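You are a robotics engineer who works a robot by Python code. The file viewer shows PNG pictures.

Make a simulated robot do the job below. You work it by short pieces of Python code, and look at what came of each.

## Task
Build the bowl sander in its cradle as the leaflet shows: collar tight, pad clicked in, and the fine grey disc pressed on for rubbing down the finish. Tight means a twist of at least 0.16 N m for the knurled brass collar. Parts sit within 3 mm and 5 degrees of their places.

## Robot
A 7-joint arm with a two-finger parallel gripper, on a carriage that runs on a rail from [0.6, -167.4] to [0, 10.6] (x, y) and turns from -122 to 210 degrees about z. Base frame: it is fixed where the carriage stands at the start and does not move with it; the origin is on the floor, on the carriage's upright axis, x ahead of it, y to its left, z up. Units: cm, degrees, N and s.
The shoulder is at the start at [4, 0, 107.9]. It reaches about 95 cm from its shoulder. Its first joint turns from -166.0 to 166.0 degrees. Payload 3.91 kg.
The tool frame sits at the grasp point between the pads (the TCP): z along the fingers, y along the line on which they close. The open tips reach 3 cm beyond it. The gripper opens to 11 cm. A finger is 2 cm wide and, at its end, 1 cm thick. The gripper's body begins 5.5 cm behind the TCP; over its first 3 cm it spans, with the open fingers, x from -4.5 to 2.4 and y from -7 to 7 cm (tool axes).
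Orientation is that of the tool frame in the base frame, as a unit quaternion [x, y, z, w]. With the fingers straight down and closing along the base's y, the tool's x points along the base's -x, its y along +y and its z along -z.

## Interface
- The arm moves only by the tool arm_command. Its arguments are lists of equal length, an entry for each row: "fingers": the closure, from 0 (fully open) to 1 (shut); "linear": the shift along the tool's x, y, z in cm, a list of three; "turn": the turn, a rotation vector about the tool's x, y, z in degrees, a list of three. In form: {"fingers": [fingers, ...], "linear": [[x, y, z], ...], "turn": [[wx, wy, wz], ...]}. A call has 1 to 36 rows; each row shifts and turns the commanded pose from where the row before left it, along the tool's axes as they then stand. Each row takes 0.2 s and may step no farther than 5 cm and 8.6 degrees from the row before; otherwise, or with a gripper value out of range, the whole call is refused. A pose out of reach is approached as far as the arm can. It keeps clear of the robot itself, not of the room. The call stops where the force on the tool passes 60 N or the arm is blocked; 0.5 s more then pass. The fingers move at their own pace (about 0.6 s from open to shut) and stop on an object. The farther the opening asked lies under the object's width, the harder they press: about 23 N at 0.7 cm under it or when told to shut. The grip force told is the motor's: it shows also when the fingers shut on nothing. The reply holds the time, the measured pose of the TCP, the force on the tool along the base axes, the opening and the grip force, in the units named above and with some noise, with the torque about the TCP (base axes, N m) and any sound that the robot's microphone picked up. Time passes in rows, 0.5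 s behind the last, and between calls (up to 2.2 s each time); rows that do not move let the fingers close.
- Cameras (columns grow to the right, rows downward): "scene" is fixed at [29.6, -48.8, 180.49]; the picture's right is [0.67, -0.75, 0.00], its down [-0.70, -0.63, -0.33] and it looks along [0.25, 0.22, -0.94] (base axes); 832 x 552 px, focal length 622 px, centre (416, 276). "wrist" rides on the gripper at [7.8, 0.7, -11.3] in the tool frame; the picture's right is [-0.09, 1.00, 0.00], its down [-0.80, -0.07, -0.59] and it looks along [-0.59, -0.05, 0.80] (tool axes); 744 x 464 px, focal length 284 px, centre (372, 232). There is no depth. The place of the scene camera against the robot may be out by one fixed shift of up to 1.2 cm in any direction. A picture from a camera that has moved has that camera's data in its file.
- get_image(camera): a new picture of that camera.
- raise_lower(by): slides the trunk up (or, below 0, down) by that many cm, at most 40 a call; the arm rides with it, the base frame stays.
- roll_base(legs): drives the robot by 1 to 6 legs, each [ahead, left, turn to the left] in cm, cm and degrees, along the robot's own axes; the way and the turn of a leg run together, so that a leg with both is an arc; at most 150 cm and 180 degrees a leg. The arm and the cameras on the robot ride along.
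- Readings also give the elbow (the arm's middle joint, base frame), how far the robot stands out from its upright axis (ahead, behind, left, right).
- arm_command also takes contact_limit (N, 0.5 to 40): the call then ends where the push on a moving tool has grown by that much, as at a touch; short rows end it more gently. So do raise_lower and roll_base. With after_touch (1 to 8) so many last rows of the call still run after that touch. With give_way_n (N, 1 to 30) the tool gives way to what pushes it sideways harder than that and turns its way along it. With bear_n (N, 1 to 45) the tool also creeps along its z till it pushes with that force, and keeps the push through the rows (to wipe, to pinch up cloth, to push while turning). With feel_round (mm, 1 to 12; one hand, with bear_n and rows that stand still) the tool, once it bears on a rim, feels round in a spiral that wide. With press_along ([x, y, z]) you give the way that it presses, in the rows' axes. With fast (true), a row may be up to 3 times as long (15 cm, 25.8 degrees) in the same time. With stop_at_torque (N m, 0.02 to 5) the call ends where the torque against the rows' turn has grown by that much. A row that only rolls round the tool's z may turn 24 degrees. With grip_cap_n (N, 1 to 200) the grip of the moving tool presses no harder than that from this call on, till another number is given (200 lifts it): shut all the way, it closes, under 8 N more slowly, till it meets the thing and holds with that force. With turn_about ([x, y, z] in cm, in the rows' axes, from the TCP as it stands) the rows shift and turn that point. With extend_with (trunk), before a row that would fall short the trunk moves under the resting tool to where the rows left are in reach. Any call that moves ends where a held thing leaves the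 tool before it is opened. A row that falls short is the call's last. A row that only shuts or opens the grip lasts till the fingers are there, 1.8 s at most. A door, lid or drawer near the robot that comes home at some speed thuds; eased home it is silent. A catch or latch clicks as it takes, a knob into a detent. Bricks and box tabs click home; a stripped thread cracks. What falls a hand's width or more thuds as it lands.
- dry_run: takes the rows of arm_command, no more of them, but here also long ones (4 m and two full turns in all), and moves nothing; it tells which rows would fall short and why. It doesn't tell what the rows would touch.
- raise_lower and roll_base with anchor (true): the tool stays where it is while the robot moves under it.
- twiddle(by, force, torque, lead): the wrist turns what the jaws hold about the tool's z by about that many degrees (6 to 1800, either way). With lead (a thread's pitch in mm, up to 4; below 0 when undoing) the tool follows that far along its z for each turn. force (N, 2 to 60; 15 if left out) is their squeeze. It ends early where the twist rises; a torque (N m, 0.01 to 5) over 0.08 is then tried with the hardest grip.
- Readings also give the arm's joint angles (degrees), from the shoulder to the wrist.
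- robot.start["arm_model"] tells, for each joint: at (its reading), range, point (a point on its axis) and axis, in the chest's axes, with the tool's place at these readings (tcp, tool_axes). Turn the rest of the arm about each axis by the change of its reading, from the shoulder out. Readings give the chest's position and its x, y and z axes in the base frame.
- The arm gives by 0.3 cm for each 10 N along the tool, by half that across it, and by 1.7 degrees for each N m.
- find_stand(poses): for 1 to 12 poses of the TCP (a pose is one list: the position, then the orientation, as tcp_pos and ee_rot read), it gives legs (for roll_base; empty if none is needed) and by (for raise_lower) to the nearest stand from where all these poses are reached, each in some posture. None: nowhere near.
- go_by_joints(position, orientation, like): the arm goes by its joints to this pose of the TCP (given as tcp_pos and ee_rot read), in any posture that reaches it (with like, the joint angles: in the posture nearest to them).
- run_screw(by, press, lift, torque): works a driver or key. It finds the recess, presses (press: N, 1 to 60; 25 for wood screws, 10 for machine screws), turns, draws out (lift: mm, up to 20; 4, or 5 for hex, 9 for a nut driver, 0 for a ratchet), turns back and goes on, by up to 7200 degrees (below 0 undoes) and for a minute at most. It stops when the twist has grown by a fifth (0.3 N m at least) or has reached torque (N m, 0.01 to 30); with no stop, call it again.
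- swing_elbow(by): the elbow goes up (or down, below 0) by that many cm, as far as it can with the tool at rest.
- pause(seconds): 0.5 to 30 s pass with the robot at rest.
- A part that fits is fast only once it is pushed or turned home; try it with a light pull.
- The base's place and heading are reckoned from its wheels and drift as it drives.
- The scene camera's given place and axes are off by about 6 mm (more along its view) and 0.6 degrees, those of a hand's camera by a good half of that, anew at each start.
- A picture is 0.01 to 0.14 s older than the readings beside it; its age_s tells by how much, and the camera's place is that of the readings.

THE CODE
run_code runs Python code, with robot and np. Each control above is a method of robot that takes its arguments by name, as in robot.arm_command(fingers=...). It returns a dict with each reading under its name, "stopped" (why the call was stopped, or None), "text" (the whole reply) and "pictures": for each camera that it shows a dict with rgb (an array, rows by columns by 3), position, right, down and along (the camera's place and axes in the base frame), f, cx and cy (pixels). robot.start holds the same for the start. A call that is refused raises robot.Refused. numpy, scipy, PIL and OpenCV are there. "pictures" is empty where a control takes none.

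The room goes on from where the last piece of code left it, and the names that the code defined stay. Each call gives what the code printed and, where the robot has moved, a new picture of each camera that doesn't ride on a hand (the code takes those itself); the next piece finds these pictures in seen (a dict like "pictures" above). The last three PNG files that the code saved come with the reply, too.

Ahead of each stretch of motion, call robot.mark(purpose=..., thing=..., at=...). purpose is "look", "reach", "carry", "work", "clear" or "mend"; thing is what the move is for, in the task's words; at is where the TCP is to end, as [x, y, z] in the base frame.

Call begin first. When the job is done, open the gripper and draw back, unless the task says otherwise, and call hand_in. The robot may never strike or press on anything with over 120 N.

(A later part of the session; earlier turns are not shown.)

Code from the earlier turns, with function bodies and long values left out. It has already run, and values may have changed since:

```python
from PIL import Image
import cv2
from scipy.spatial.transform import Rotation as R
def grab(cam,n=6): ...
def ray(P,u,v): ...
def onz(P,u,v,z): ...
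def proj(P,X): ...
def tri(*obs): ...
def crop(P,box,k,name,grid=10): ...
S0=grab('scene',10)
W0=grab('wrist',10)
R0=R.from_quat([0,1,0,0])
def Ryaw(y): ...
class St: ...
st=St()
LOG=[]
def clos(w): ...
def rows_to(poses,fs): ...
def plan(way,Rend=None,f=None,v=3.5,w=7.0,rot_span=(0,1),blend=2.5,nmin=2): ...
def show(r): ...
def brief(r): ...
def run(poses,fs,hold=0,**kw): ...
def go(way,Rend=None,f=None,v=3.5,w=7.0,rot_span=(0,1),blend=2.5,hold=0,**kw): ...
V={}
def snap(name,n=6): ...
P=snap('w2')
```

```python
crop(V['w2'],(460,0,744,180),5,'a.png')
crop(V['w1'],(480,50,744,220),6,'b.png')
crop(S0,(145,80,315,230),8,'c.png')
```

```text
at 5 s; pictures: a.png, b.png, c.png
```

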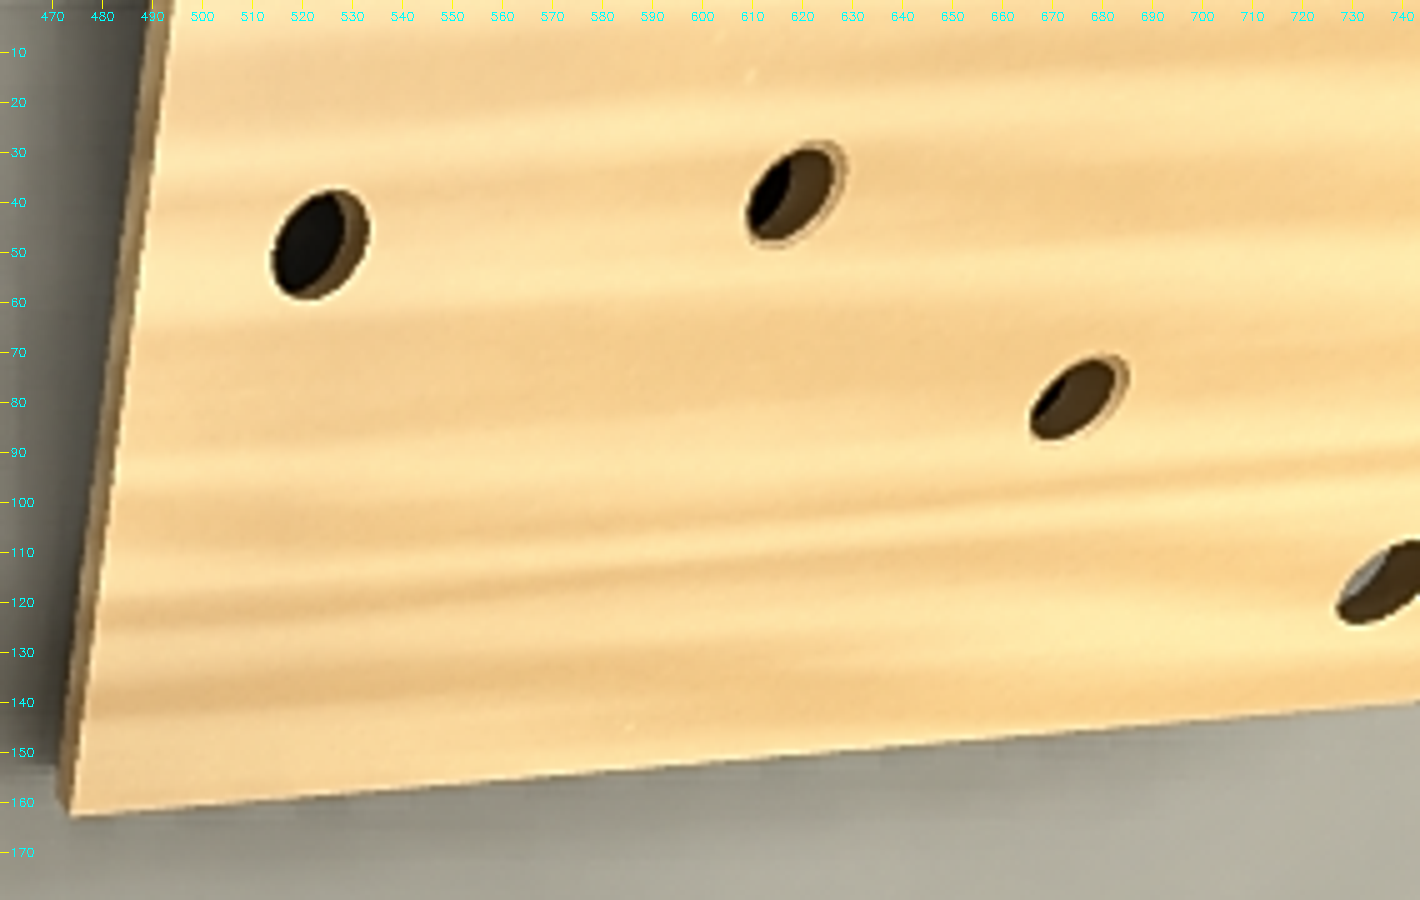

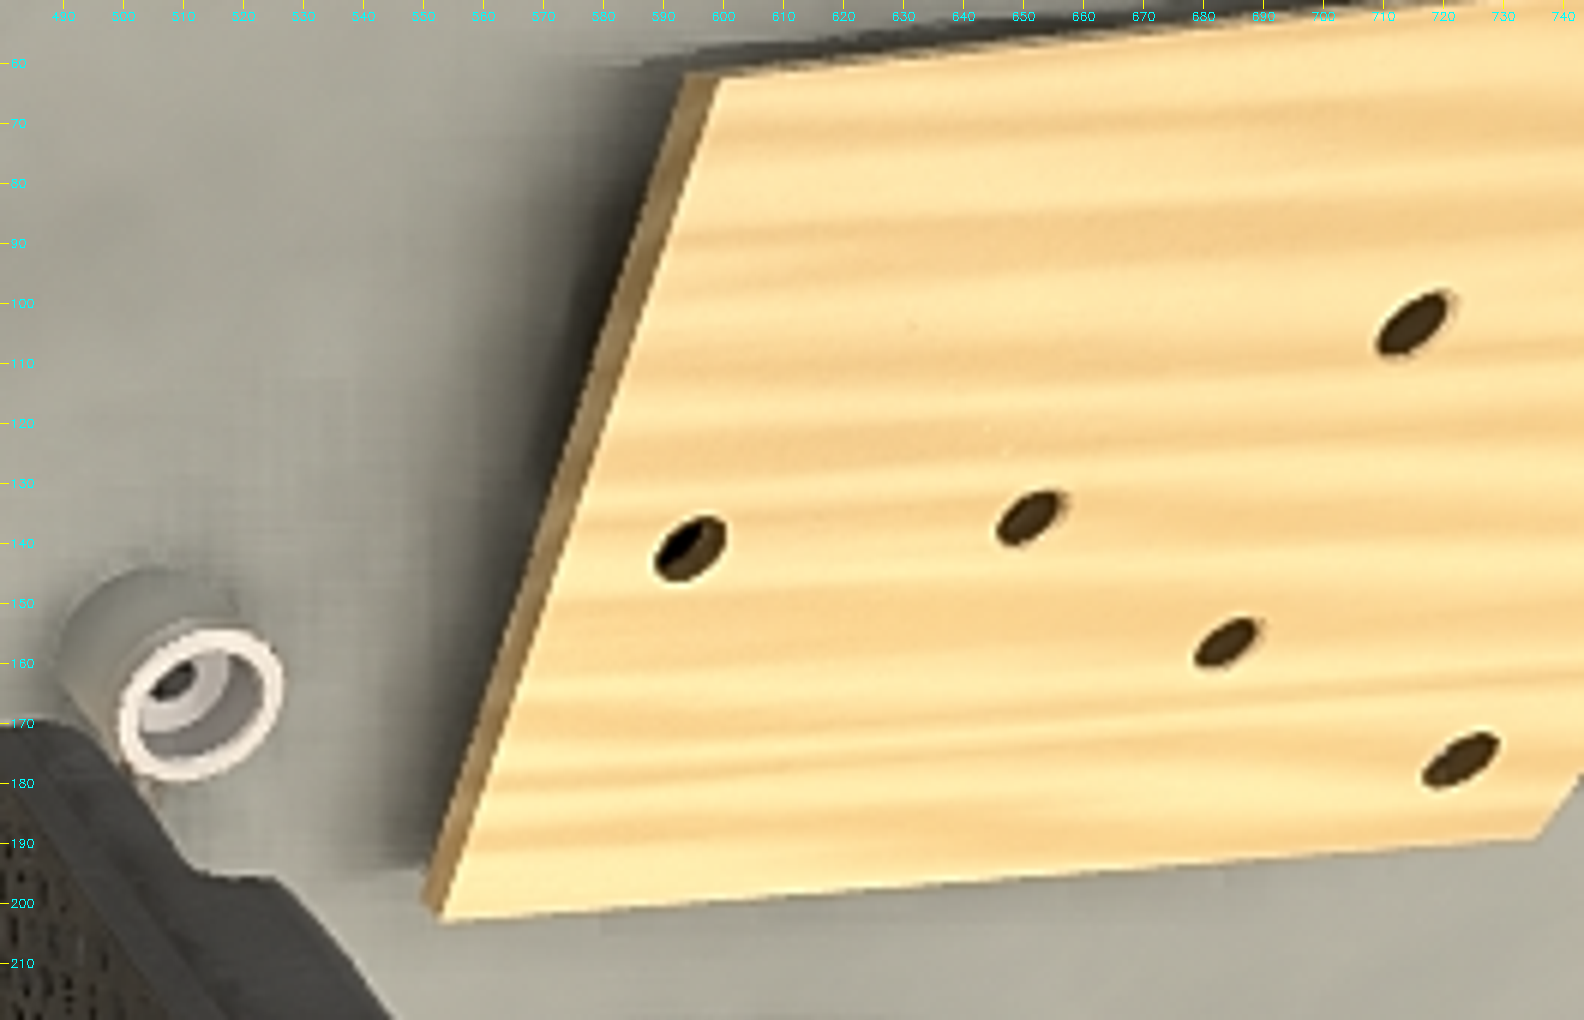

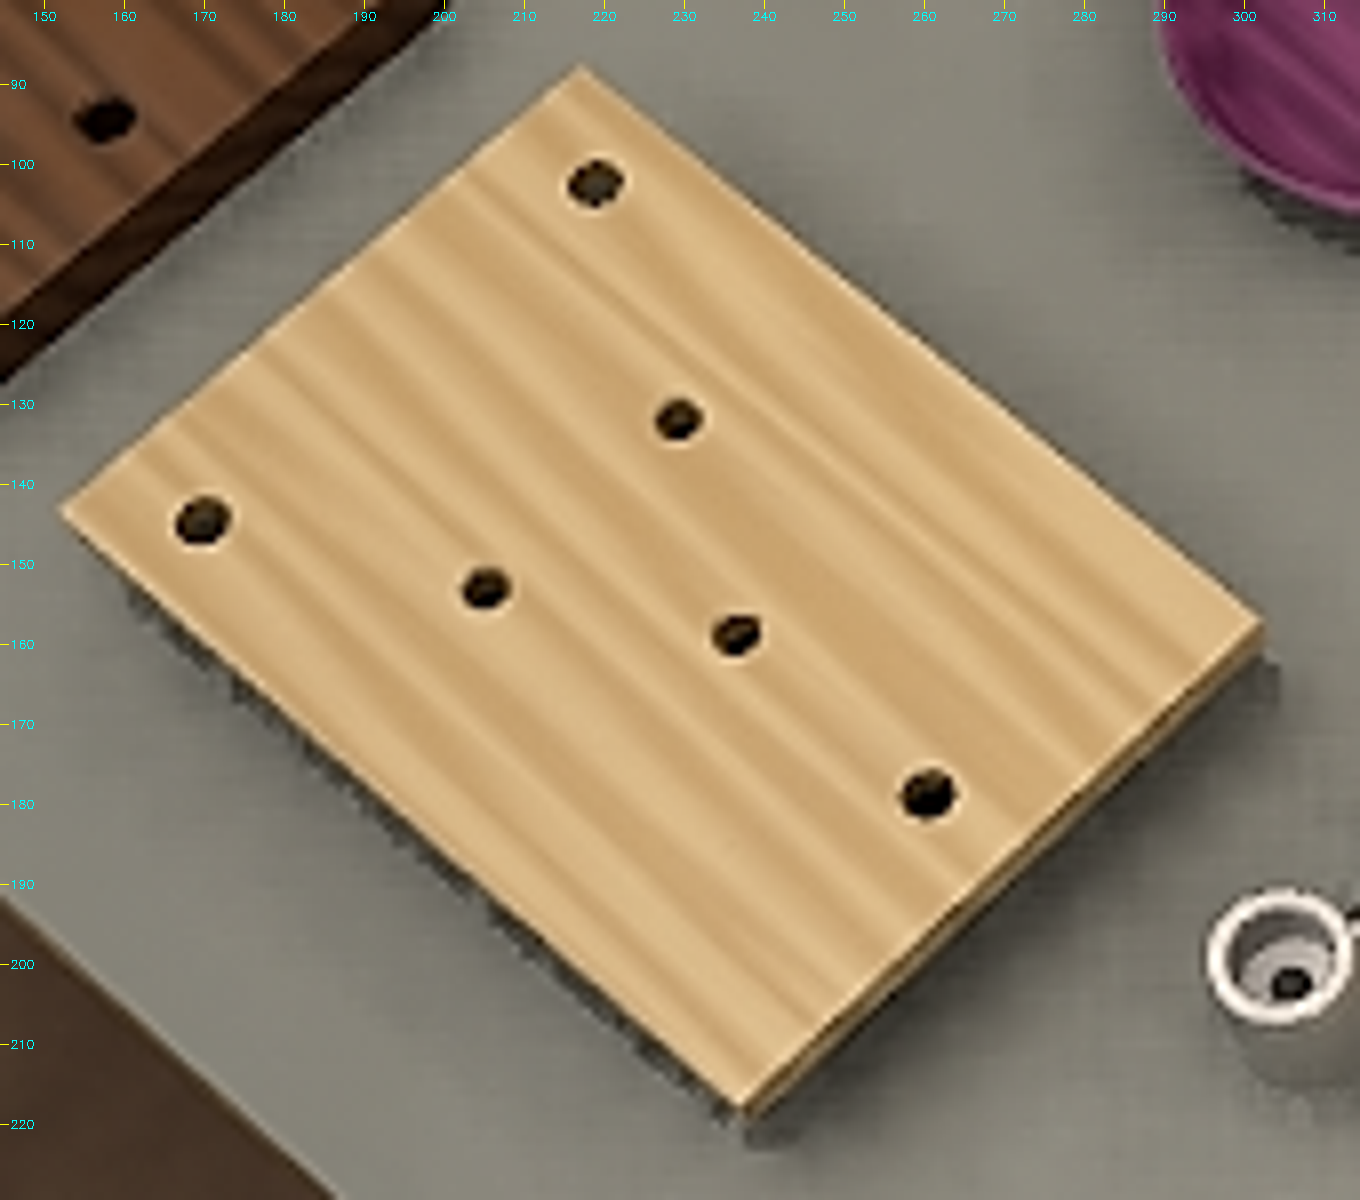

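```python
from scipy.optimize import least_squares
def cp(x0,y0,k): return lambda X,Y:(x0+X/k-0.5,y0+Y/k-0.5)
OBS={}
def add(view,f,d):
    for k,v in d.items(): OBS.setdefault(k,{})[view]=f(*v) if f else v
add('S',cp(290,262,7),dict(bearing=(121.5,343),screw1=(662,556),screw2=(833,371),cA=(1087,988),cB=(1313,726),cC=(539,69),cD=(312,304),kA=(570,464),kB=(738,286),kD=(384,305)))
add('S',cp(285,120,10),dict(head=(201,796),bhole=(997,672),bs1=(989,507),bs2=(1183,662),bk1=(758,686),bk2=(1011,893),bk3=(1243,661),bk4=(989,458),bk2b=(1025,984)))
add('S',cp(410,190,12),dict(collar=(336,352),pad=(817,592)))
add('S',cp(145,80,8),dict(h1=(929,793),h2=(737,634),h3=(679,419),h4=(487,588),h5=(596,183),B1=(1264,622),B2=(741,1108),B3=(581,63)))
add('w0',cp(280,130,6),dict(screw1=(933,360),screw2=(925,530),cA=(458,367),cB=(487,589),kA=(1042,363)))
add('w0',cp(480,130,8),dict(bearing=(305,228),head=(831,783),B1=(1011,952)))
add('w0',None,dict(red=(307,198.8),grey=(323.7,242.5)))
add('S',None,dict(red=(493.2,436.3),grey=(528.3,382.3)))
add('w1',cp(140,60,6),dict(screw1=(809,259),screw2=(894,568),cA=(70,276),cB=(273,668),cC=(1402,567),cD=(1364,142),kA=(961,256),kB=(1028,573),kC=(1323,546),kD=(1285,221)))
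add('w1',cp(270,200,8),dict(collar=(764,404),bhole=(1314,363),bs1=(1436,452),bs2=(1184,468),bk1=(1500,212),bk2=(1143,239),bk3=(1148,499),bk4=(1473,476),bk2b=(1120,116),bk1b=(1446,90)))
add('w1',cp(480,50,6),dict(head=(201,704),h1=(690,548),h2=(1031,518),h3=(1228,643),h4=(1414,324),h5=(1460,760),B1=(440,922),B2=(721,78),B3=(1537,837)))
add('w2',cp(260,55,6),dict(head=(813,258),bs1=(446,1150),bk1=(431,873),bk2=(43,902),bk4=(496,1178),bk1b=(461,757),bk2b=(112,786)))
add('w2',cp(20,0,8),dict(screw2=(215,658),cC=(1291,659),cCb=(1355,636),kC=(1025,576),kCb=(1092,560),kB=(415,642)))
add('w2',cp(75,200,8),dict(collar=(1214,316),pad=(319,614)))
add('w2',cp(460,0,5),dict(h1=(320,245),h2=(797,195),h3=(1080,397),B1=(70,817)))
def blob(P,u,v,rad,dark=True):
    g=P['rgb'].astype(float).mean(2); x0,y0=int(u-rad),int(v-rad); a=g[y0:y0+2*rad+1,x0:x0+2*rad+1]
    th=(np.percentile(a,85)+a.min())/2; m=(a<th).astype(np.uint8)
    n,l=cv2.connectedComponents(m); k=l[int(round(v))-y0,int(round(u))-x0]; ys,xs=np.nonzero(l==k); return (x0+xs.mean(),y0+ys.mean())
add('w0',None,dict(h1=blob(W0,638,213,7),h2=blob(W0,674.5,210,7),h3=blob(W0,694.5,221.5,7),h4=blob(W0,715,193,7),h5=blob(W0,720,233,6)))
add('w1',None,dict(bearing=blob(V['w1'],390,39.5,6)))
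FING=[(11.01,-1,1,(269.2,188.7)),(11.01,-1,-1,(278.7,217)),(11.01,1,1,(474.7,171.4)),(11.01,1,-1,(470.7,203)),
      (6.06,-1,1,(313.2,184.6)),(6.06,-1,-1,(319.7,214)),(6.06,1,1,(427.6,174.8)),(6.06,1,-1,(426.5,207))]
def camR(P):
    M=np.array([P['right'],P['down'],P['along']]).T; return R.from_matrix(M)
def nominal():
    ts=[];Rs=[]
    for k,P in V.items():
        Rt=R.from_quat(P['r']['ee_rot']); ts.append(Rt.inv().apply(P['position']-np.array(P['r']['tcp_pos']))); Rs.append((Rt.inv()*camR(P)).as_quat())
    return np.array(ts),R.from_quat(Rs)
ts,Rs=nominal(); print(ts,(Rs.mean().inv()*Rs).as_rotvec(degrees=True))
HE_t0=np.array([7.77,0.68,-11.28]); HE_R0=Rs.mean()
def mk(P,pos,Rc):
    Q=dict(P); M=Rc.as_matrix(); Q.update(position=pos,right=M[:,0],down=M[:,1],along=M[:,2]); return Q
LEVEL=[['cA','cB','cC','cD','kCb'],['kA','kB','kC','kD'],['h1','h2','h3','h4','h5','B1','B2','B3'],['bk1','bk2','bk3','bk4','bhole'],['bk1b','bk2b','cCb'],['screw1','screw2'],['red','grey']]
def BA(verbose=True):
    global C,X3,HE_t,HE_R,TP
    views=[v for v in V if any(v in o for o in OBS.values())]; names=list(OBS)
    allP=dict(V,S=S0); X0=[]
    for n in names:
        o=OBS[n]
        X0.append(tri(*[(allP[v],*uv) for v,uv in o.items()])[0] if len(o)>1 else onz(allP[list(o)[0]],*list(o.values())[0],83))
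    def unpack(x):
        ht=HE_t0+x[0:3]; hR=HE_R0*R.from_rotvec(np.radians(x[3:6]))
        C={'S':mk(S0,S0['position']+x[6:9],camR(S0)*R.from_rotvec(np.radians(x[9:12])))};TP={}
        for i,v in enumerate(views):
            d=x[15+6*i:21+6*i]; P=V[v]; Rt=camR(P)*HE_R0.inv(); pt=P['position']-Rt.apply(HE_t0)
            pt=(pt+np.array(P['r']['tcp_pos']))/2
            Rt=R.from_rotvec(np.radians(d[3:]))*Rt; pt=pt+d[:3]; TP[v]=(pt,Rt)
            C[v]=mk(P,pt+Rt.apply(ht),Rt*hR)
        return C,ht,hR,TP,dict(zip(names,x[15+6*len(views):].reshape(-1,3)))
    def res(x):
        C,ht,hR,TP,X=unpack(x); r=[x[0:3]/0.25,x[3:6]/0.3,x[6:9]/0.9,x[9:12]/0.5,[x[12]/0.05,x[13]/0.1,x[14]/0.1]]
        for i in range(len(views)): d=x[15+6*i:21+6*i]; r+= [d[:3]/0.06,d[3:]/0.08]
        for n in names:
            for v,uv in OBS[n].items(): r.append((proj(C[v],X[n])-uv)/(0.3 if v=='S' else 0.4))
        T=mk(W0,ht,hR)
        for w,sy,sx,uv in FING: r.append((proj(T,[sx*(1+x[12]),sy*(w/2+x[14]),3+x[13]])-uv)/0.8)
        for g in LEVEL:
            z=np.array([X[n][2] for n in g]); r.append((z-z.mean())/0.02)
        return np.concatenate(r)
    x0=np.r_[np.zeros(15+6*len(views)),np.ravel(X0)]
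    s=least_squares(res,x0,loss='soft_l1',f_scale=2.0)
    C,HE_t,HE_R,TP,X3=unpack(s.x)
    sd=np.sqrt(np.diag(np.linalg.inv(s.jac.T@s.jac)))
    print('cost',s.cost,len(s.fun)-len(x0),'he',s.x[:6],'sd',sd[:6],'scene',s.x[6:12],'fing',s.x[12:15])
    for i,v in enumerate(views): print(v,s.x[15+6*i:21+6*i],'tool',TP[v][0],'minus cmd',TP[v][0]-V[v]['cmd_p'])
    if verbose:
        for j,n in enumerate(names): print(n,X3[n],sd[15+6*len(views)+3*j:][:3].round(2),{v:(proj(C[v],X3[n])-uv).round(1).tolist() for v,uv in OBS[n].items()})
        T=mk(W0,HE_t,HE_R); print([(proj(T,[sx*(1+s.x[12]),sy*(w/2+s.x[14]),3+s.x[13]])-uv).round(1).tolist() for w,sy,sx,uv in FING])
BA()
```

```text
[[  7.64    0.76  -11.27 ]
 [  7.68    0.52  -11.13 ]
 [  7.673   0.487 -11.316]] [[-0.06   0.013  0.021]
 [ 0.063  0.069 -0.005]
 [-0.003 -0.082 -0.016]]
cost 21.31242113705175 130 he [ 0.031  0.063  0.232 -0.078 -0.115  0.024] sd [0.085 0.038 0.154 0.167 0.112 0.123] scene [ 0.796  0.114  0.659  0.087 -0.257  0.332] fing [-0.028 -0.027  0.084]
w0 [ 0.019  0.03  -0.007  0.018  0.006  0.041] tool [ 27.69  -38.049 114.852] minus cmd [0.02  0.031 0.032]
w1 [-0.009 -0.099  0.045 -0.053  0.003 -0.045] tool [ 46.131 -17.53  104.355] minus cmd [ 0.131 -0.03  -0.145]
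w2 [-0.013  0.051 -0.04   0.032 -0.018 -0.01 ] tool [56.945 -3.236 94.988] minus cmd [-0.055  0.164 -0.012]
bearing [ 39.839 -15.169  81.396] [0.11 0.08 0.22] {'S': [0.1, -0.1], 'w0': [-0.0, -0.0], 'w1': [0.0, -0.1]}
screw1 [ 44.549 -28.341  81.22 ] [0.11 0.07 0.18] {'S': [0.1, 0.1], 'w0': [0.1, -0.0], 'w1': [0.1, -0.0]}
screw2 [ 50.56  -28.334  81.217] [0.12 0.07 0.18] {'S': [-0.0, 0.1], 'w0': [0.1, -0.1], 'w1': [0.1, 0.1], 'w2': [-0.1, 0.0]}
cA [ 43.584 -42.319  81.147] [0.13 0.09 0.18] {'S': [0.1, -0.2], 'w0': [-0.1, 0.1], 'w1': [-0.1, -0.3]}
cB [ 51.581 -42.337  81.148] [0.14 0.09 0.18] {'S': [0.0, -0.1], 'w0': [0.0, -0.4], 'w1': [-0.1, 0.2]}
cC [ 51.52  -17.835  81.148] [0.11 0.07 0.18] {'S': [-0.0, 0.2], 'w1': [0.1, 0.2], 'w2': [0.0, -0.0]}
cD [ 43.547 -17.831  81.148] [0.11 0.07 0.18] {'S': [-0.0, 0.1], 'w1': [0.0, 0.1]}
kA [ 44.593 -25.34   82.07 ] [0.11 0.07 0.18] {'S': [-0.3, -0.0], 'w0': [0.2, 0.7], 'w1': [-0.4, 0.0]}
kB [ 50.541 -25.41   82.082] [0.11 0.07 0.18] {'S': [0.3, -0.3], 'w1': [-0.3, -0.3], 'w2': [0.2, -0.2]}
kD [ 44.545 -19.376  82.074] [0.11 0.07 0.18] {'S': [-0.2, -0.1], 'w1': [-0.2, 0.1]}
head [53.703 -1.241 83.422] [0.11 0.07 0.2 ] {'S': [-0.1, 0.1], 'w0': [-0.1, 0.3], 'w1': [-0.2, 0.0], 'w2': [0.1, -0.0]}
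bhole [ 64.543 -10.269  83.89 ] [0.12 0.08 0.18] {'S': [0.2, 0.0], 'w1': [0.3, -0.2]}
bs1 [66.8   -7.983 83.977] [0.13 0.08 0.2 ] {'S': [0.1, 0.1], 'w1': [0.2, -0.1], 'w2': [-0.0, 0.1]}
bs2 [ 66.76  -12.61   84.033] [0.15 0.09 0.24] {'S': [0.0, 0.1], 'w1': [0.1, 0.0]}
bk1 [61.554 -7.3   83.89 ] [0.11 0.07 0.18] {'S': [0.0, 0.1], 'w1': [-0.1, 0.1], 'w2': [0.2, -0.1]}
bk2 [ 61.552 -13.284  83.884] [0.11 0.07 0.18] {'S': [-0.0, -0.1], 'w1': [0.3, -0.1], 'w2': [-0.3, 0.1]}
bk3 [ 67.551 -13.297  83.889] [0.13 0.08 0.18] {'S': [-0.0, -0.2], 'w1': [-0.2, -0.2]}
bk4 [67.552 -7.259 83.888] [0.13 0.08 0.18] {'S': [-0.0, 0.0], 'w1': [-0.0, -0.0], 'w2': [-0.0, 0.1]}
bk2b [ 61.622 -13.291  79.934] [0.12 0.08 0.19] {'S': [0.0, 0.2], 'w1': [0.1, 0.1], 'w2': [0.1, 0.1]}
collar [ 67.025 -20.484  81.09 ] [0.13 0.08 0.2 ] {'S': [-0.0, 0.1], 'w1': [0.1, 0.2], 'w2': [0.0, 0.0]}
pad [ 66.697 -29.315  86.448] [0.13 0.09 0.19] {'S': [-0.0, 0.1], 'w2': [0.0, 0.1]}
h1 [51.489  7.611 83.07 ] [0.11 0.1  0.2 ] {'S': [0.0, 0.2], 'w1': [0.1, 0.2], 'w2': [0.1, -0.0], 'w0': [-0.2, -0.1]}
h2 [51.473 13.806 83.066] [0.11 0.12 0.2 ] {'S': [0.1, -0.2], 'w1': [0.0, 0.2], 'w2': [-0.1, -0.2], 'w0': [0.1, 0.2]}
h3 [54.36  18.867 83.069] [0.12 0.14 0.2 ] {'S': [0.0, 0.2], 'w1': [0.0, -0.1], 'w2': [-0.0, 0.1], 'w0': [0.2, -0.0]}
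h4 [48.494 18.873 83.068] [0.12 0.14 0.2 ] {'S': [0.0, 0.2], 'w1': [0.1, 0.1], 'w0': [0.0, 0.1]}
h5 [57.447 25.034 83.071] [0.14 0.16 0.2 ] {'S': [0.0, -0.1], 'w1': [-0.0, 0.1], 'w0': [0.0, -0.3]}
B1 [59.51   5.196 83.071] [0.12 0.09 0.2 ] {'S': [-0.2, -0.4], 'w0': [-0.1, -0.3], 'w1': [-0.1, -0.2], 'w2': [-0.2, 0.1]}
B2 [43.484  5.183 83.07 ] [0.11 0.1  0.2 ] {'S': [-0.2, -0.1], 'w1': [-0.2, 0.0]}
B3 [59.455 27.779 83.07 ] [0.15 0.17 0.2 ] {'S': [-0.1, -0.1], 'w1': [-0.1, -0.1]}
red [ 44.655 -51.399  80.759] [0.15 0.1  0.26] {'w0': [0.1, 0.1], 'S': [-0.0, 0.0]}
grey [ 54.976 -50.289  80.76 ] [0.17 0.1  0.26] {'w0': [0.1, 0.0], 'S': [0.0, 0.0]}
kC [ 50.551 -19.379  82.079] [0.11 0.07 0.18] {'w1': [-0.2, -0.0], 'w2': [0.1, -0.0]}
bk1b [61.6   -7.298 79.931] [0.12 0.08 0.19] {'w1': [0.2, 0.1], 'w2': [-0.1, -0.1]}
cCb [ 51.494 -17.832  79.932] [0.11 0.09 0.19] {'w2': [-0.0, -0.0]}
kCb [ 50.535 -19.33   81.148] [0.11 0.08 0.18] {'w2': [-0.0, -0.0]}
[[-0.3, -0.5], [0.2, 0.5], [-0.1, -0.0], [-0.3, -0.1], [-0.1, -0.0], [0.4, 0.4], [0.1, 0.4], [0.3, -0.8]]
at 5 s; pictures: none, as the robot has not moved
```

```python
def ortho(P,c,z,hw,hh=None,k=100,name=None,circles=(),step=1.0):
    # picture: right = +x, up = +y
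    hh=hh or hw
    xs=c[0]+(np.arange(int(2*hw*k))+.5)/k-hw; ys=c[1]+hh-(np.arange(int(2*hh*k))+.5)/k
    G=np.stack([*np.meshgrid(xs,ys),np.full((len(ys),len(xs)),z)],-1); uv=proj(P,G).astype(np.float32)
    a=cv2.remap(P['rgb'],uv[...,0],uv[...,1],cv2.INTER_CUBIC)
    for x in np.arange(np.ceil(xs[0]/step)*step,xs[-1],step):
        X=int((x-c[0]+hw)*k); cv2.line(a,(X,0),(X,10),(255,255,0),1); cv2.putText(a,'%g'%round(x,2),(X-10,22),0,0.4,(0,255,255),1)
    for y in np.arange(np.ceil(ys[-1]/step)*step,ys[0],step):
        Y=int((c[1]+hh-y)*k); cv2.line(a,(0,Y),(10,Y),(255,255,0),1); cv2.putText(a,'%g'%round(y,2),(12,Y+4),0,0.4,(0,255,255),1)
    for (x,y,r_) in circles:
        for t in np.linspace(0,2*np.pi,48,endpoint=False): cv2.circle(a,(int((x+r_*np.cos(t)-c[0]+hw)*k),int((c[1]+hh-y-r_*np.sin(t))*k)),1,(0,255,0),-1)
    if name: Image.fromarray(a).save(name)
    return a
from scipy.ndimage import map_coordinates, gaussian_filter1d
def edges(P,c,z,r0,dr=0.15,angs=None,sign=0):
    angs=np.radians(np.arange(0,360,6) if angs is None else np.array(angs)); rr=np.linspace(r0-dr,r0+dr,61); out=[]
    im=P['rgb'].astype(float)
    for t in angs:
        X=np.stack([c[0]+rr*np.cos(t),c[1]+rr*np.sin(t),np.full_like(rr,z)],-1); uv=proj(P,X)
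        if uv.min()<1 or uv[:,0].max()>im.shape[1]-2 or uv[:,1].max()>im.shape[0]-2: continue
        px=np.linalg.norm(uv[-1]-uv[0])/60
        val=np.stack([map_coordinates(im[...,ch],[uv[:,1],uv[:,0]],order=1) for ch in range(3)],-1)
        g=gaussian_filter1d(val,max(1,0.5/px),axis=0,order=1,mode='nearest')/px
        m=np.linalg.norm(g,axis=1) if sign==0 else sign*g.sum(1)/1.7
        i=np.argmax(m)
        if 2<i<58 and m[i]>6: out.append(uv[i])
    return np.array(out)
def back(P,uv,z):
    d=P['along']+np.outer((uv[:,0]-P['cx'])/P['f'],P['right'])+np.outer((uv[:,1]-P['cy'])/P['f'],P['down'])
    return (P['position']+d*((z-P['position'][2])/d[:,2])[:,None])[:,:2]
def circ(P,c,z,r0,dr=0.15,angs=None,sign=0,fixr=False,label=''):
    x=np.array([c[0],c[1],r0])
    for it in range(2):
        uv=edges(P,x[:2],z,x[2],dr,angs,sign); q=back(P,uv,z)
        s=least_squares(lambda x:np.r_[np.linalg.norm(q-x[:2],axis=1)-x[2],(x[2]-r0)*(100 if fixr else 0)],x,loss='cauchy',f_scale=0.02); x=s.x
    print(label,'centre',x[:2],'z %.2f dia %.3f n %d mad %.3f'%(z,2*x[2],len(q),np.median(abs(s.fun)))); return x
for v in ('w1','w2'):
    circ(C[v],X3['head'],83.42,1.5,sign=-1,label=v+' head outer'); circ(C[v],X3['head'],83.42,1.12,sign=1,label=v+' head inner')
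circ(C['w1'],X3['bearing'],81.4,1.1,sign=-1,label='bearing')
circ(C['w1'],X3['collar'],81.1,2.0,0.25,label='collar')
circ(C['w2'],X3['collar'],81.1,2.0,0.25,label='collar')
circ(C['w2'],X3['pad'],86.45,2.5,0.25,sign=1,label='pad')
circ(C['S'],X3['pad'],86.45,2.5,0.3,sign=1,label='pad')
ortho(C['w2'],(62.5,-1.5),81.6,11.5,3,65,'a.png')
Image.fromarray(np.hstack([ortho(C[v],(47.56,-22.37),82.08,3.5,circles=[(47.56,-22.37,1.7)]) for v in ('w1','w2')])).save('b.png')
ortho(C['S'],(62.5,-1.5),81.6,11.5,3,65,'c.png')
```

```text
w1 head outer centre [53.772 -1.236] z 83.42 dia 3.218 n 60 mad 0.016
w1 head inner centre [53.728 -1.195] z 83.42 dia 2.277 n 60 mad 0.026
w2 head outer centre [53.756 -1.259] z 83.42 dia 3.195 n 60 mad 0.012
w2 head inner centre [53.757 -1.264] z 83.42 dia 2.424 n 60 mad 0.010
bearing centre [ 39.848 -15.164] z 81.40 dia 2.140 n 60 mad 0.010
collar centre [ 66.949 -20.537] z 81.10 dia 4.180 n 60 mad 0.030
collar centre [ 66.998 -20.452] z 81.10 dia 4.205 n 60 mad 0.016
pad centre [ 66.627 -29.194] z 86.45 dia 5.210 n 60 mad 0.033
pad centre [ 66.683 -29.323] z 86.45 dia 5.024 n 60 mad 0.019
at 5 s; pictures: a.png, b.png, c.png
```

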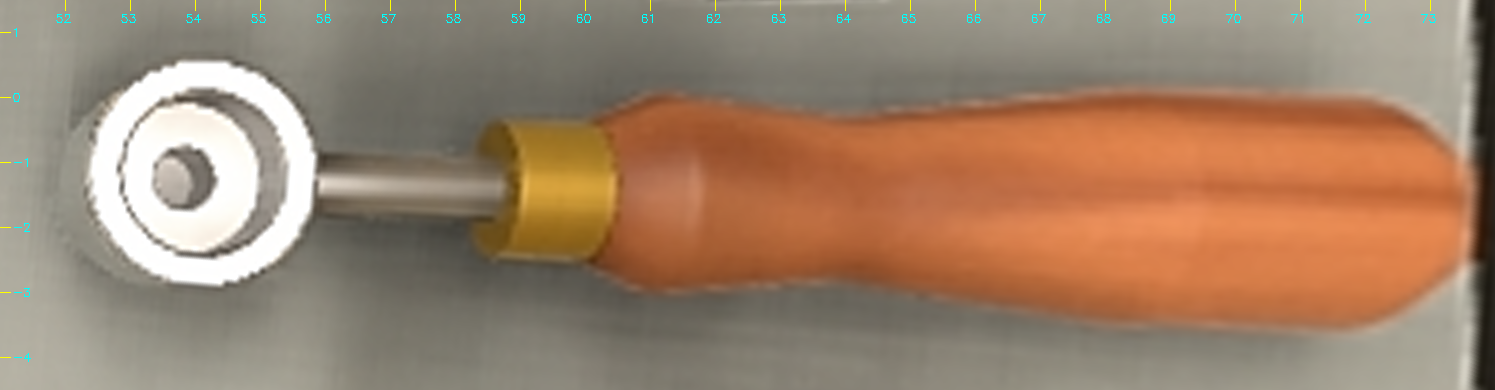

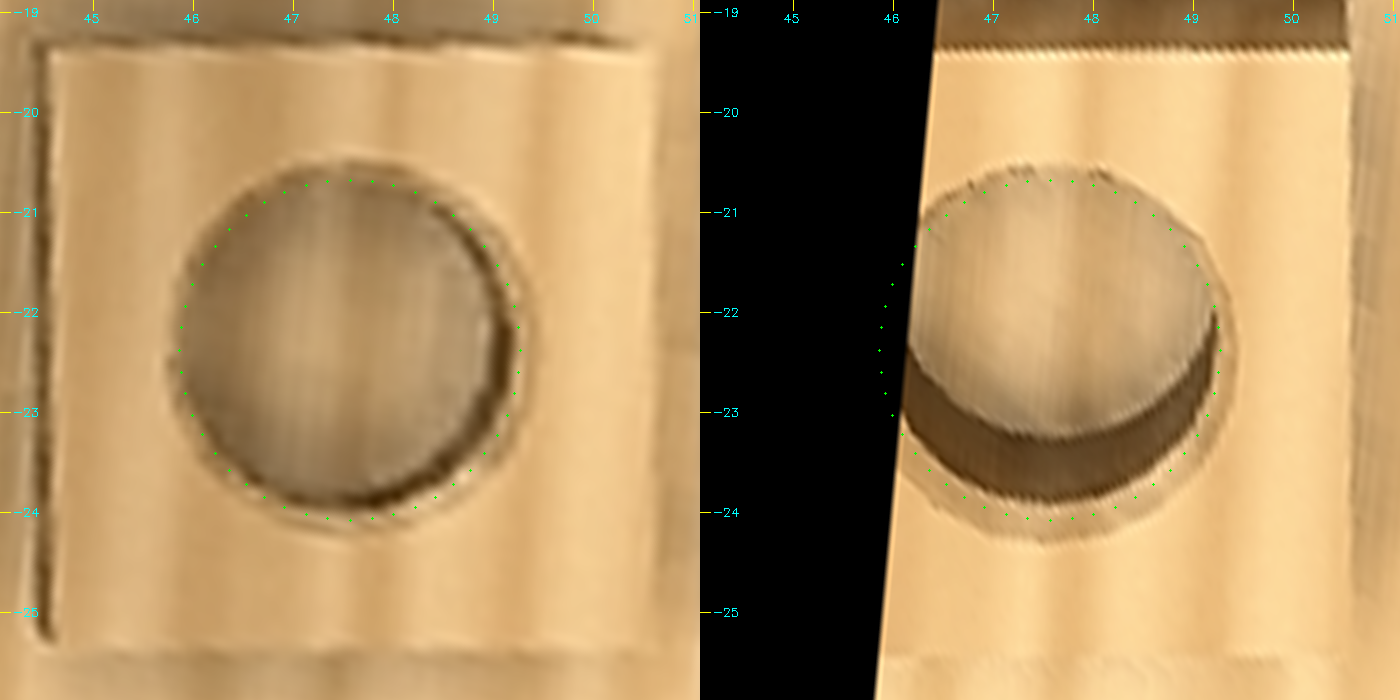

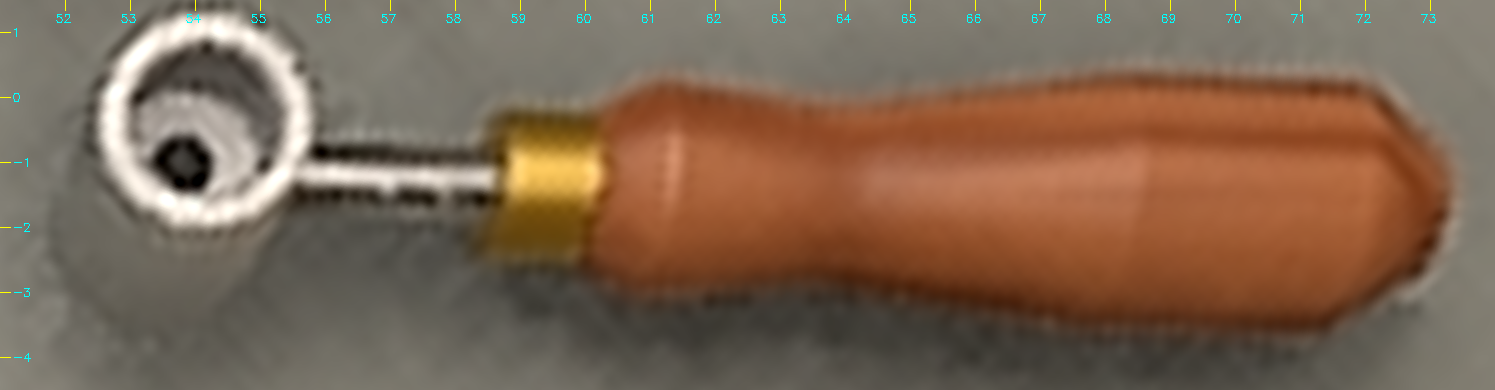

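```python
def cal(P):
    Rt=camR(P)*HE_R0.inv(); pt=P['position']-Rt.apply(HE_t0); pt=(pt+np.array(P['r']['tcp_pos']))/2
    Q=mk(P,pt+Rt.apply(HE_t),Rt*HE_R); Q['tp']=pt; Q['tR']=Rt; return Q
def calcmd(P):
    pt,Rt=P['cmd_p'],P['cmd_R']; Q=mk(P,pt+Rt.apply(HE_t),Rt*HE_R); Q['tp']=pt; Q['tR']=Rt; return Q
robot.mark(purpose='reach',thing='sander handle',at=[59.0,-1.48,83.75])
r=go([[59.0,-1.48,89.5],[59.0,-1.48,83.75]],Ryaw(-1.6),f=clos(5),v=2.2,rot_span=(0,0.6))
P=snap('w3'); Q=calcmd(P); print(cal(P)['tp'])
circ(Q,X3['head'],83.42,1.6,0.25,sign=-1,label='head outer')
ortho(Q,(58,-1.5),81.7,7,4,90,'a.png',circles=[(59,-1.48,1.05)])
```

```text
clock: 6.9 | tcp_pos: [59.01, -1.38, 83.69] | contact_force: [0.0, -0.8, 0.1] | wrist_torque: [-0.01, 0.01, -0.01] | grip_width: 5.02 | grip_force: 0.1 | joint angles: [-7.3, 48.2, -12.1, 95.8, 14.7, 37.7, -11.3] | joints allow a turn about the tool's z of: [220.0, -220.0] | chest position: [-0.04, -0.07, 107.92] | ypr [-1.38  0.23  0.12] | cmd [59.   -1.48 83.75]
[59.042 -1.396 83.734]
head outer centre [54.66  -0.827] z 83.42 dia 1.881 n 3 mad 0.000
at 7 s; pictures: scene, w.png, a.png
```

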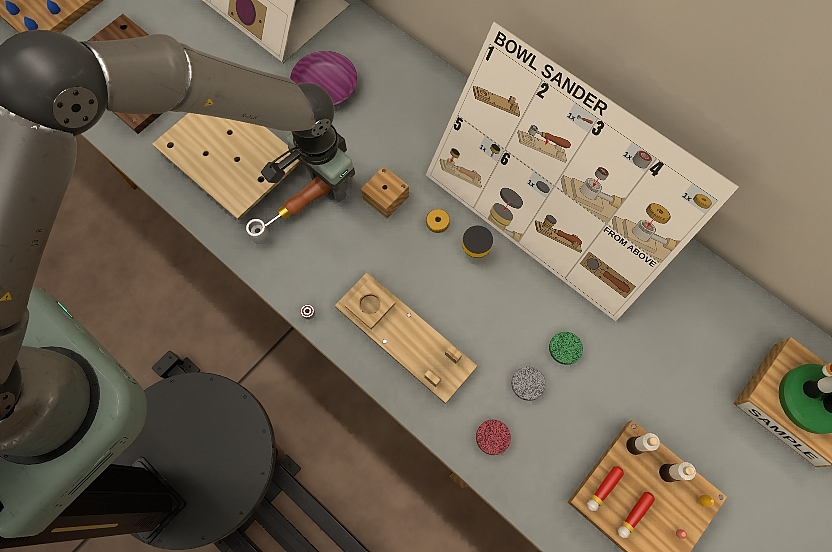

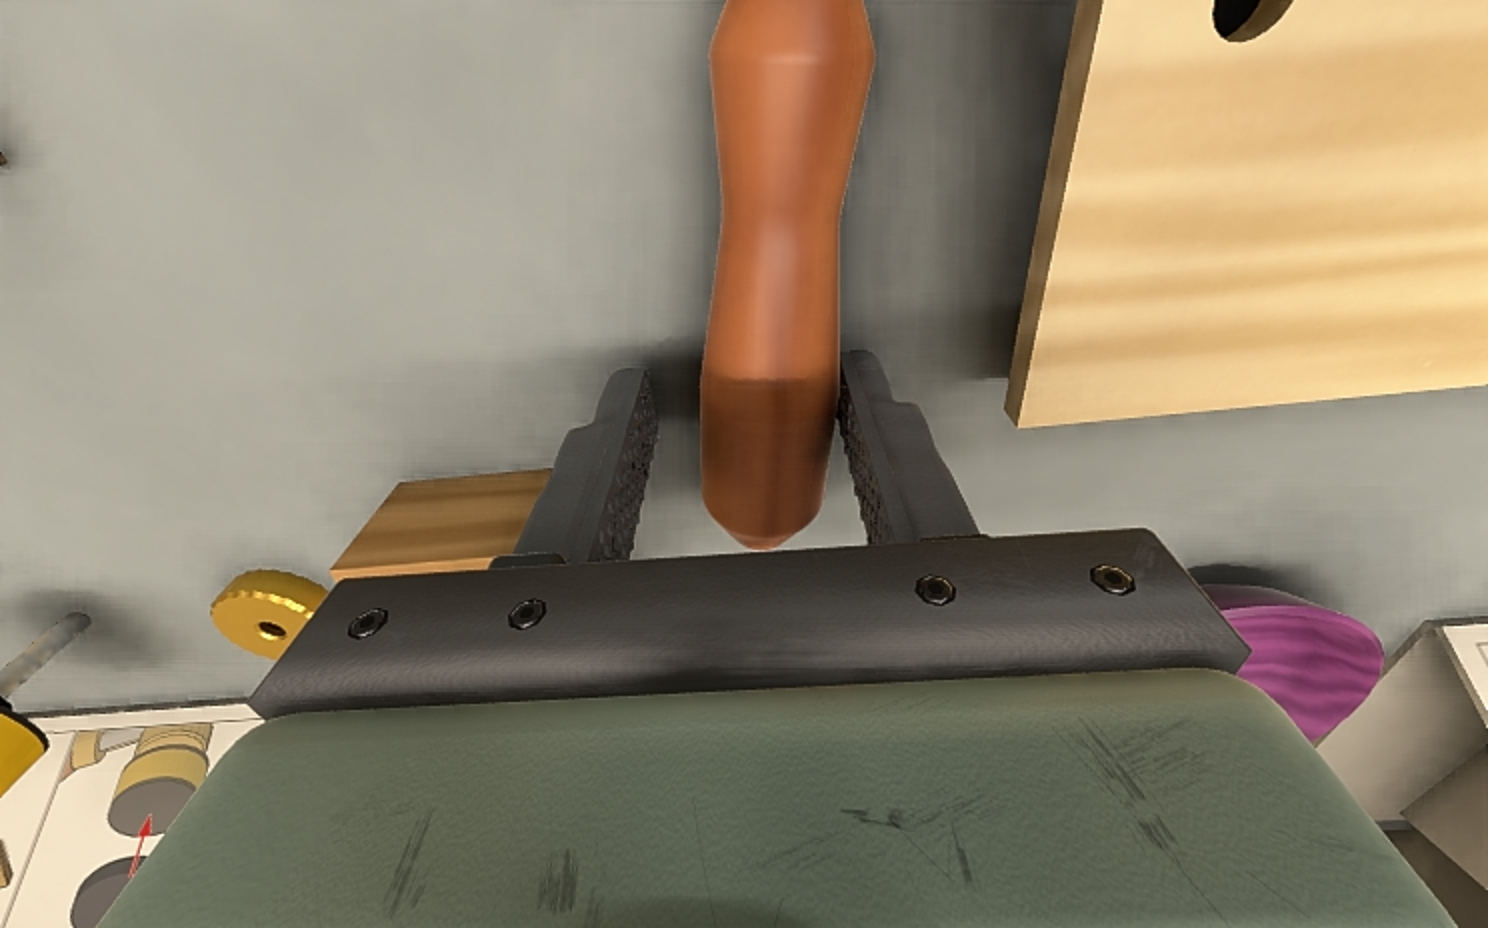

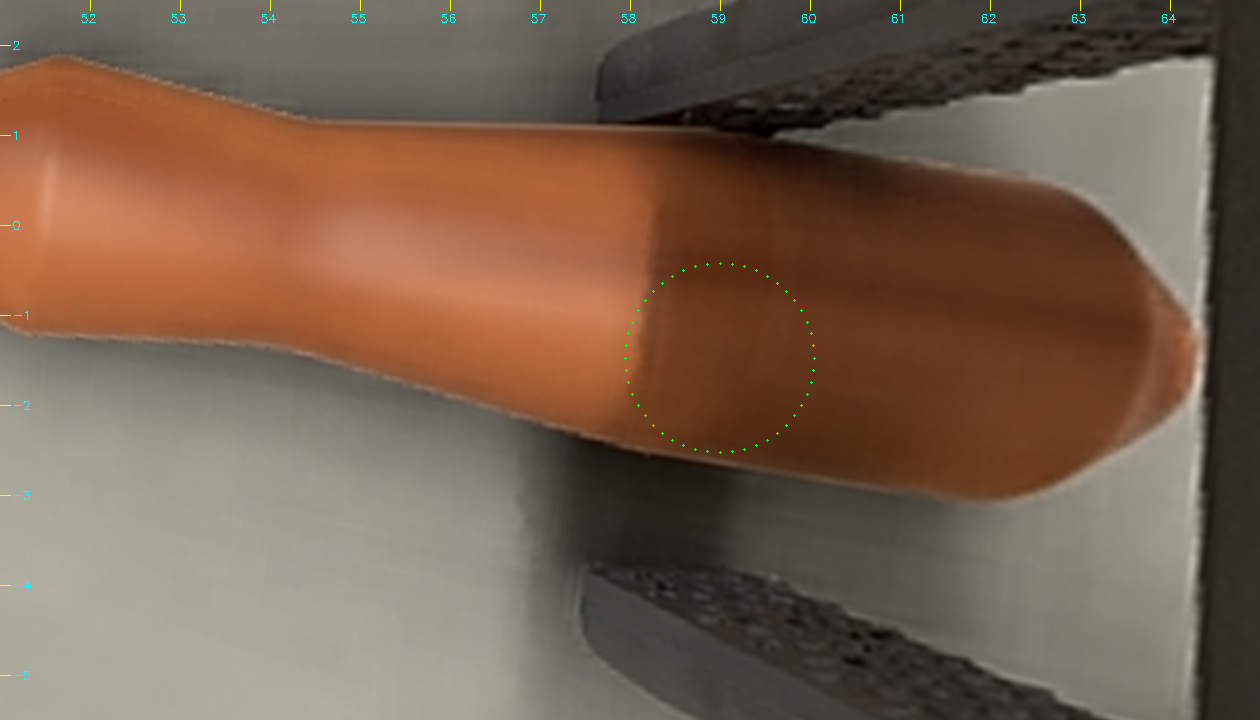

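```python
def scene(n=6):
    P=grab('scene',n); Q=dict(C['S']); Q['rgb']=P['rgb']; return Q
S2=scene(8)
print(st.last['text'])
h=onz(S2,255,227,83.42); print(h)
circ(S2,h,83.42,1.6,0.3,sign=-1,label='head outer now')
circ(C['S'],X3['head'],83.42,1.6,0.3,sign=-1,label='head outer before')
ortho(S2,(53,0.5),81.7,12,6,62,'a.png')
d=np.abs(S2['rgb'].astype(int)-S0['rgb']).max(2); Image.fromarray(np.clip(d*4,0,255).astype(np.uint8)).resize((1248,828)).save('b.png')
```

```text
clock: 6.9
tcp_pos: [59.01, -1.38, 83.69]
ee_rot: [0.012, 1.0, 0.001, -0.002]
contact_force: [0.0, -0.8, 0.1]
wrist_torque: [-0.01, 0.01, -0.01]
grip_width: 5.02
grip_force: 0.1
joint angles: [-7.3, 48.2, -12.1, 95.8, 14.7, 37.7, -11.3]
elbow: [34.79, 2.96, 130.49]
joints allow a turn about the tool's z of: [220.0, -220.0]
trunk travel left (down, up): [-52.4, 6.6]
robot x, y, heading: [-0.07, 0.02, 0.0]
stands out: [64.5, 20.9, 31.6, 188.4]
chest position: [-0.04, -0.07, 107.92]
chest axes: [[1.0, 0.0, 0.0001], [0.0, 1.0, 0.0], [-0.0001, 0.0, 1.0]]
[44.319  1.392 83.42 ]
head outer now centre [44.325  1.414] z 83.42 dia 3.206 n 60 mad 0.012
head outer before centre [53.728 -1.236] z 83.42 dia 3.188 n 60 mad 0.013
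at 7 s; pictures: a.png, b.png
```

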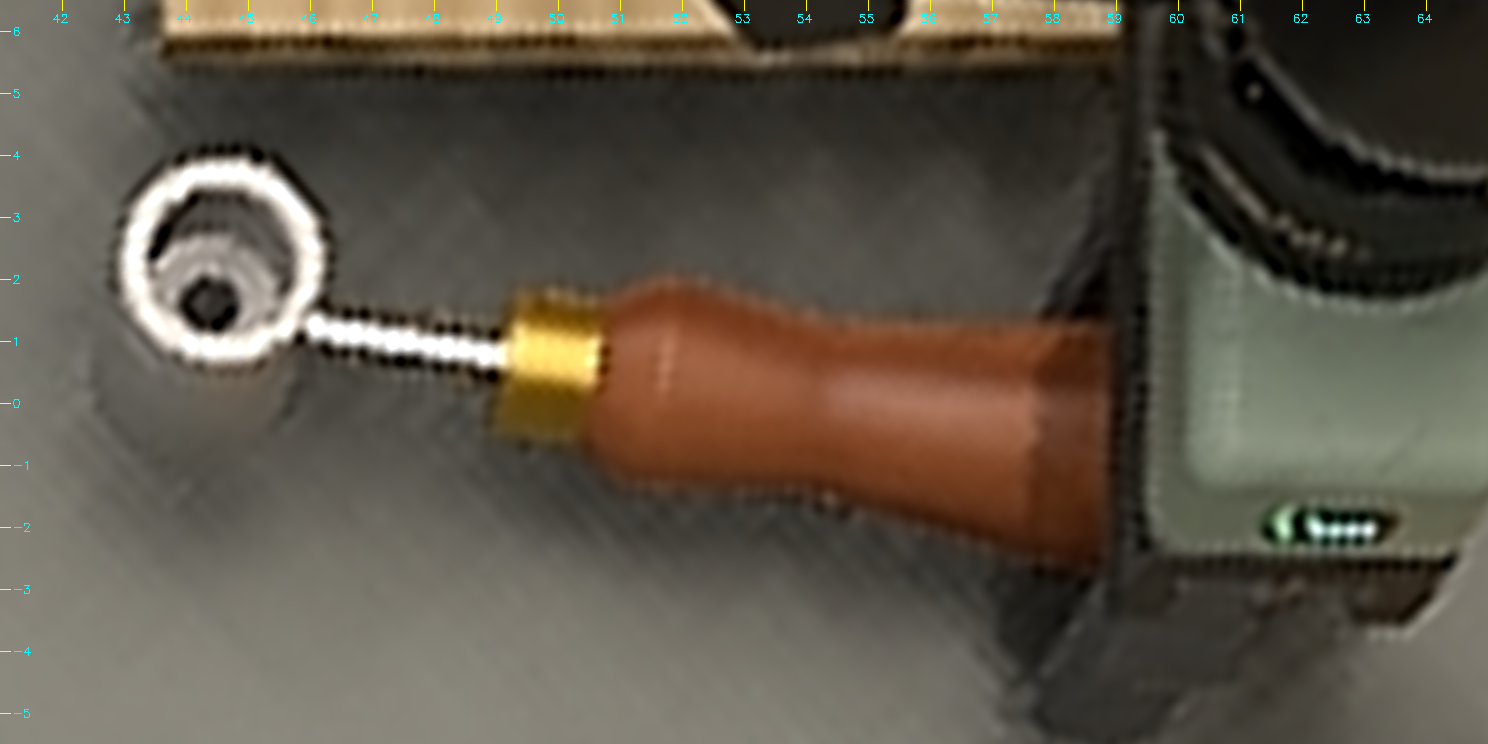

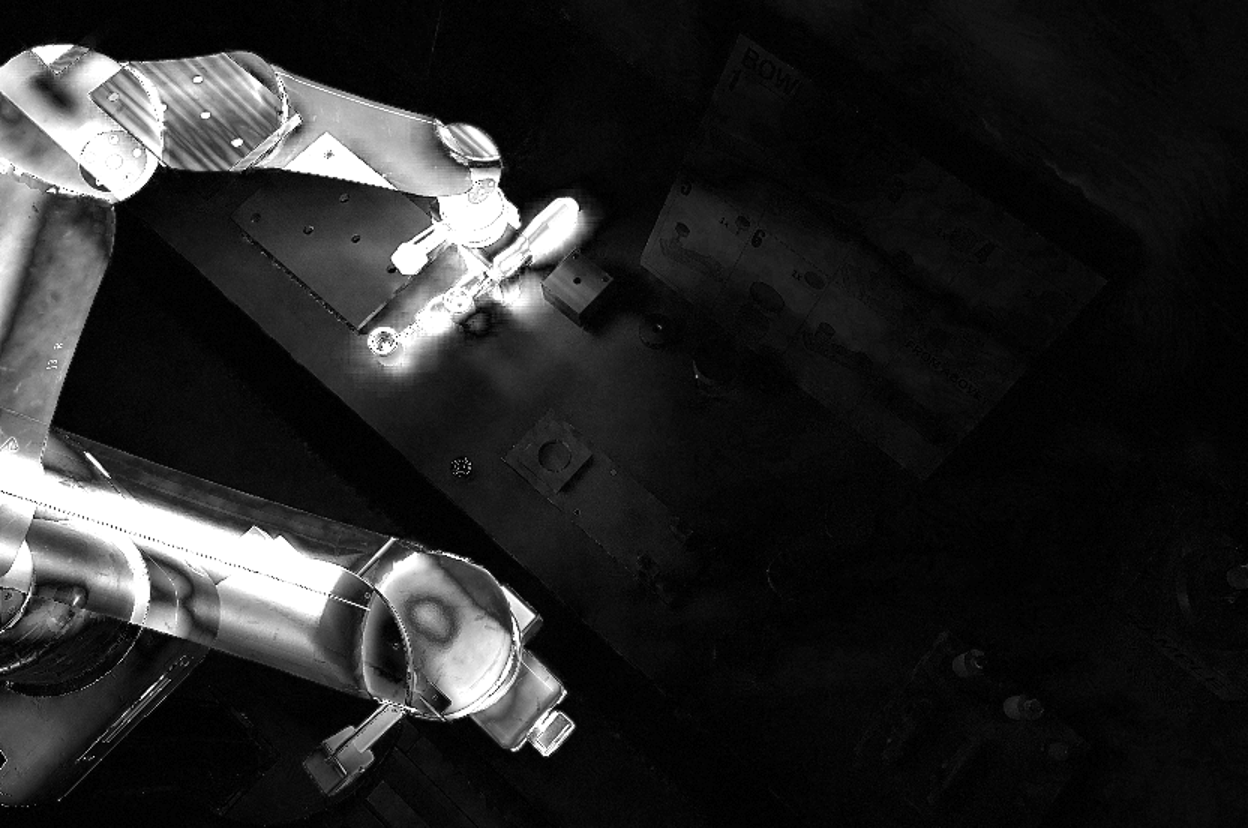

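```python
robot.mark(purpose='reach',thing='sander handle',at=[49.53,0.56,83.75])
poses,fs=plan([[58.6,-0.8,83.75],[49.53,0.56,83.75]],Ryaw(-8.55),v=1.8,rot_span=(0,0.35),blend=0.4)
fs=[clos(5) if p[0]>56 else clos(4.2) for p,_ in poses]
r=run(poses,fs)
P=snap('w4'); Q=calcmd(P); print(cal(P)['tp'])
circ(Q,(44.34,1.4),83.42,1.6,0.25,sign=-1,label='head outer')
ortho(Q,(49,0.6),81.7,7,4,90,'a.png',circles=[(49.53,0.56,1.05)])
```

```text
clock: 8.9 | tcp_pos: [49.51, 0.46, 83.76] | contact_force: [0.8, -1.2, 0.9] | wrist_torque: [0.01, -0.03, -0.01] | grip_width: 4.24 | grip_force: 0.1 | joint angles: [-10.8, 39.6, -12.2, 115.9, 17.6, 26.3, -6.1] | joints allow a turn about the tool's z of: [220.0, -240.0] | chest position: [-0.03, -0.07, 107.92] | ypr [-8.38  0.   -0.  ] | cmd [49.53  0.56 83.75]
[49.585  0.491 83.72 ]
head outer centre [44.354  1.402] z 83.42 dia 3.209 n 60 mad 0.007
at 9 s; pictures: scene, w.png, a.png
```

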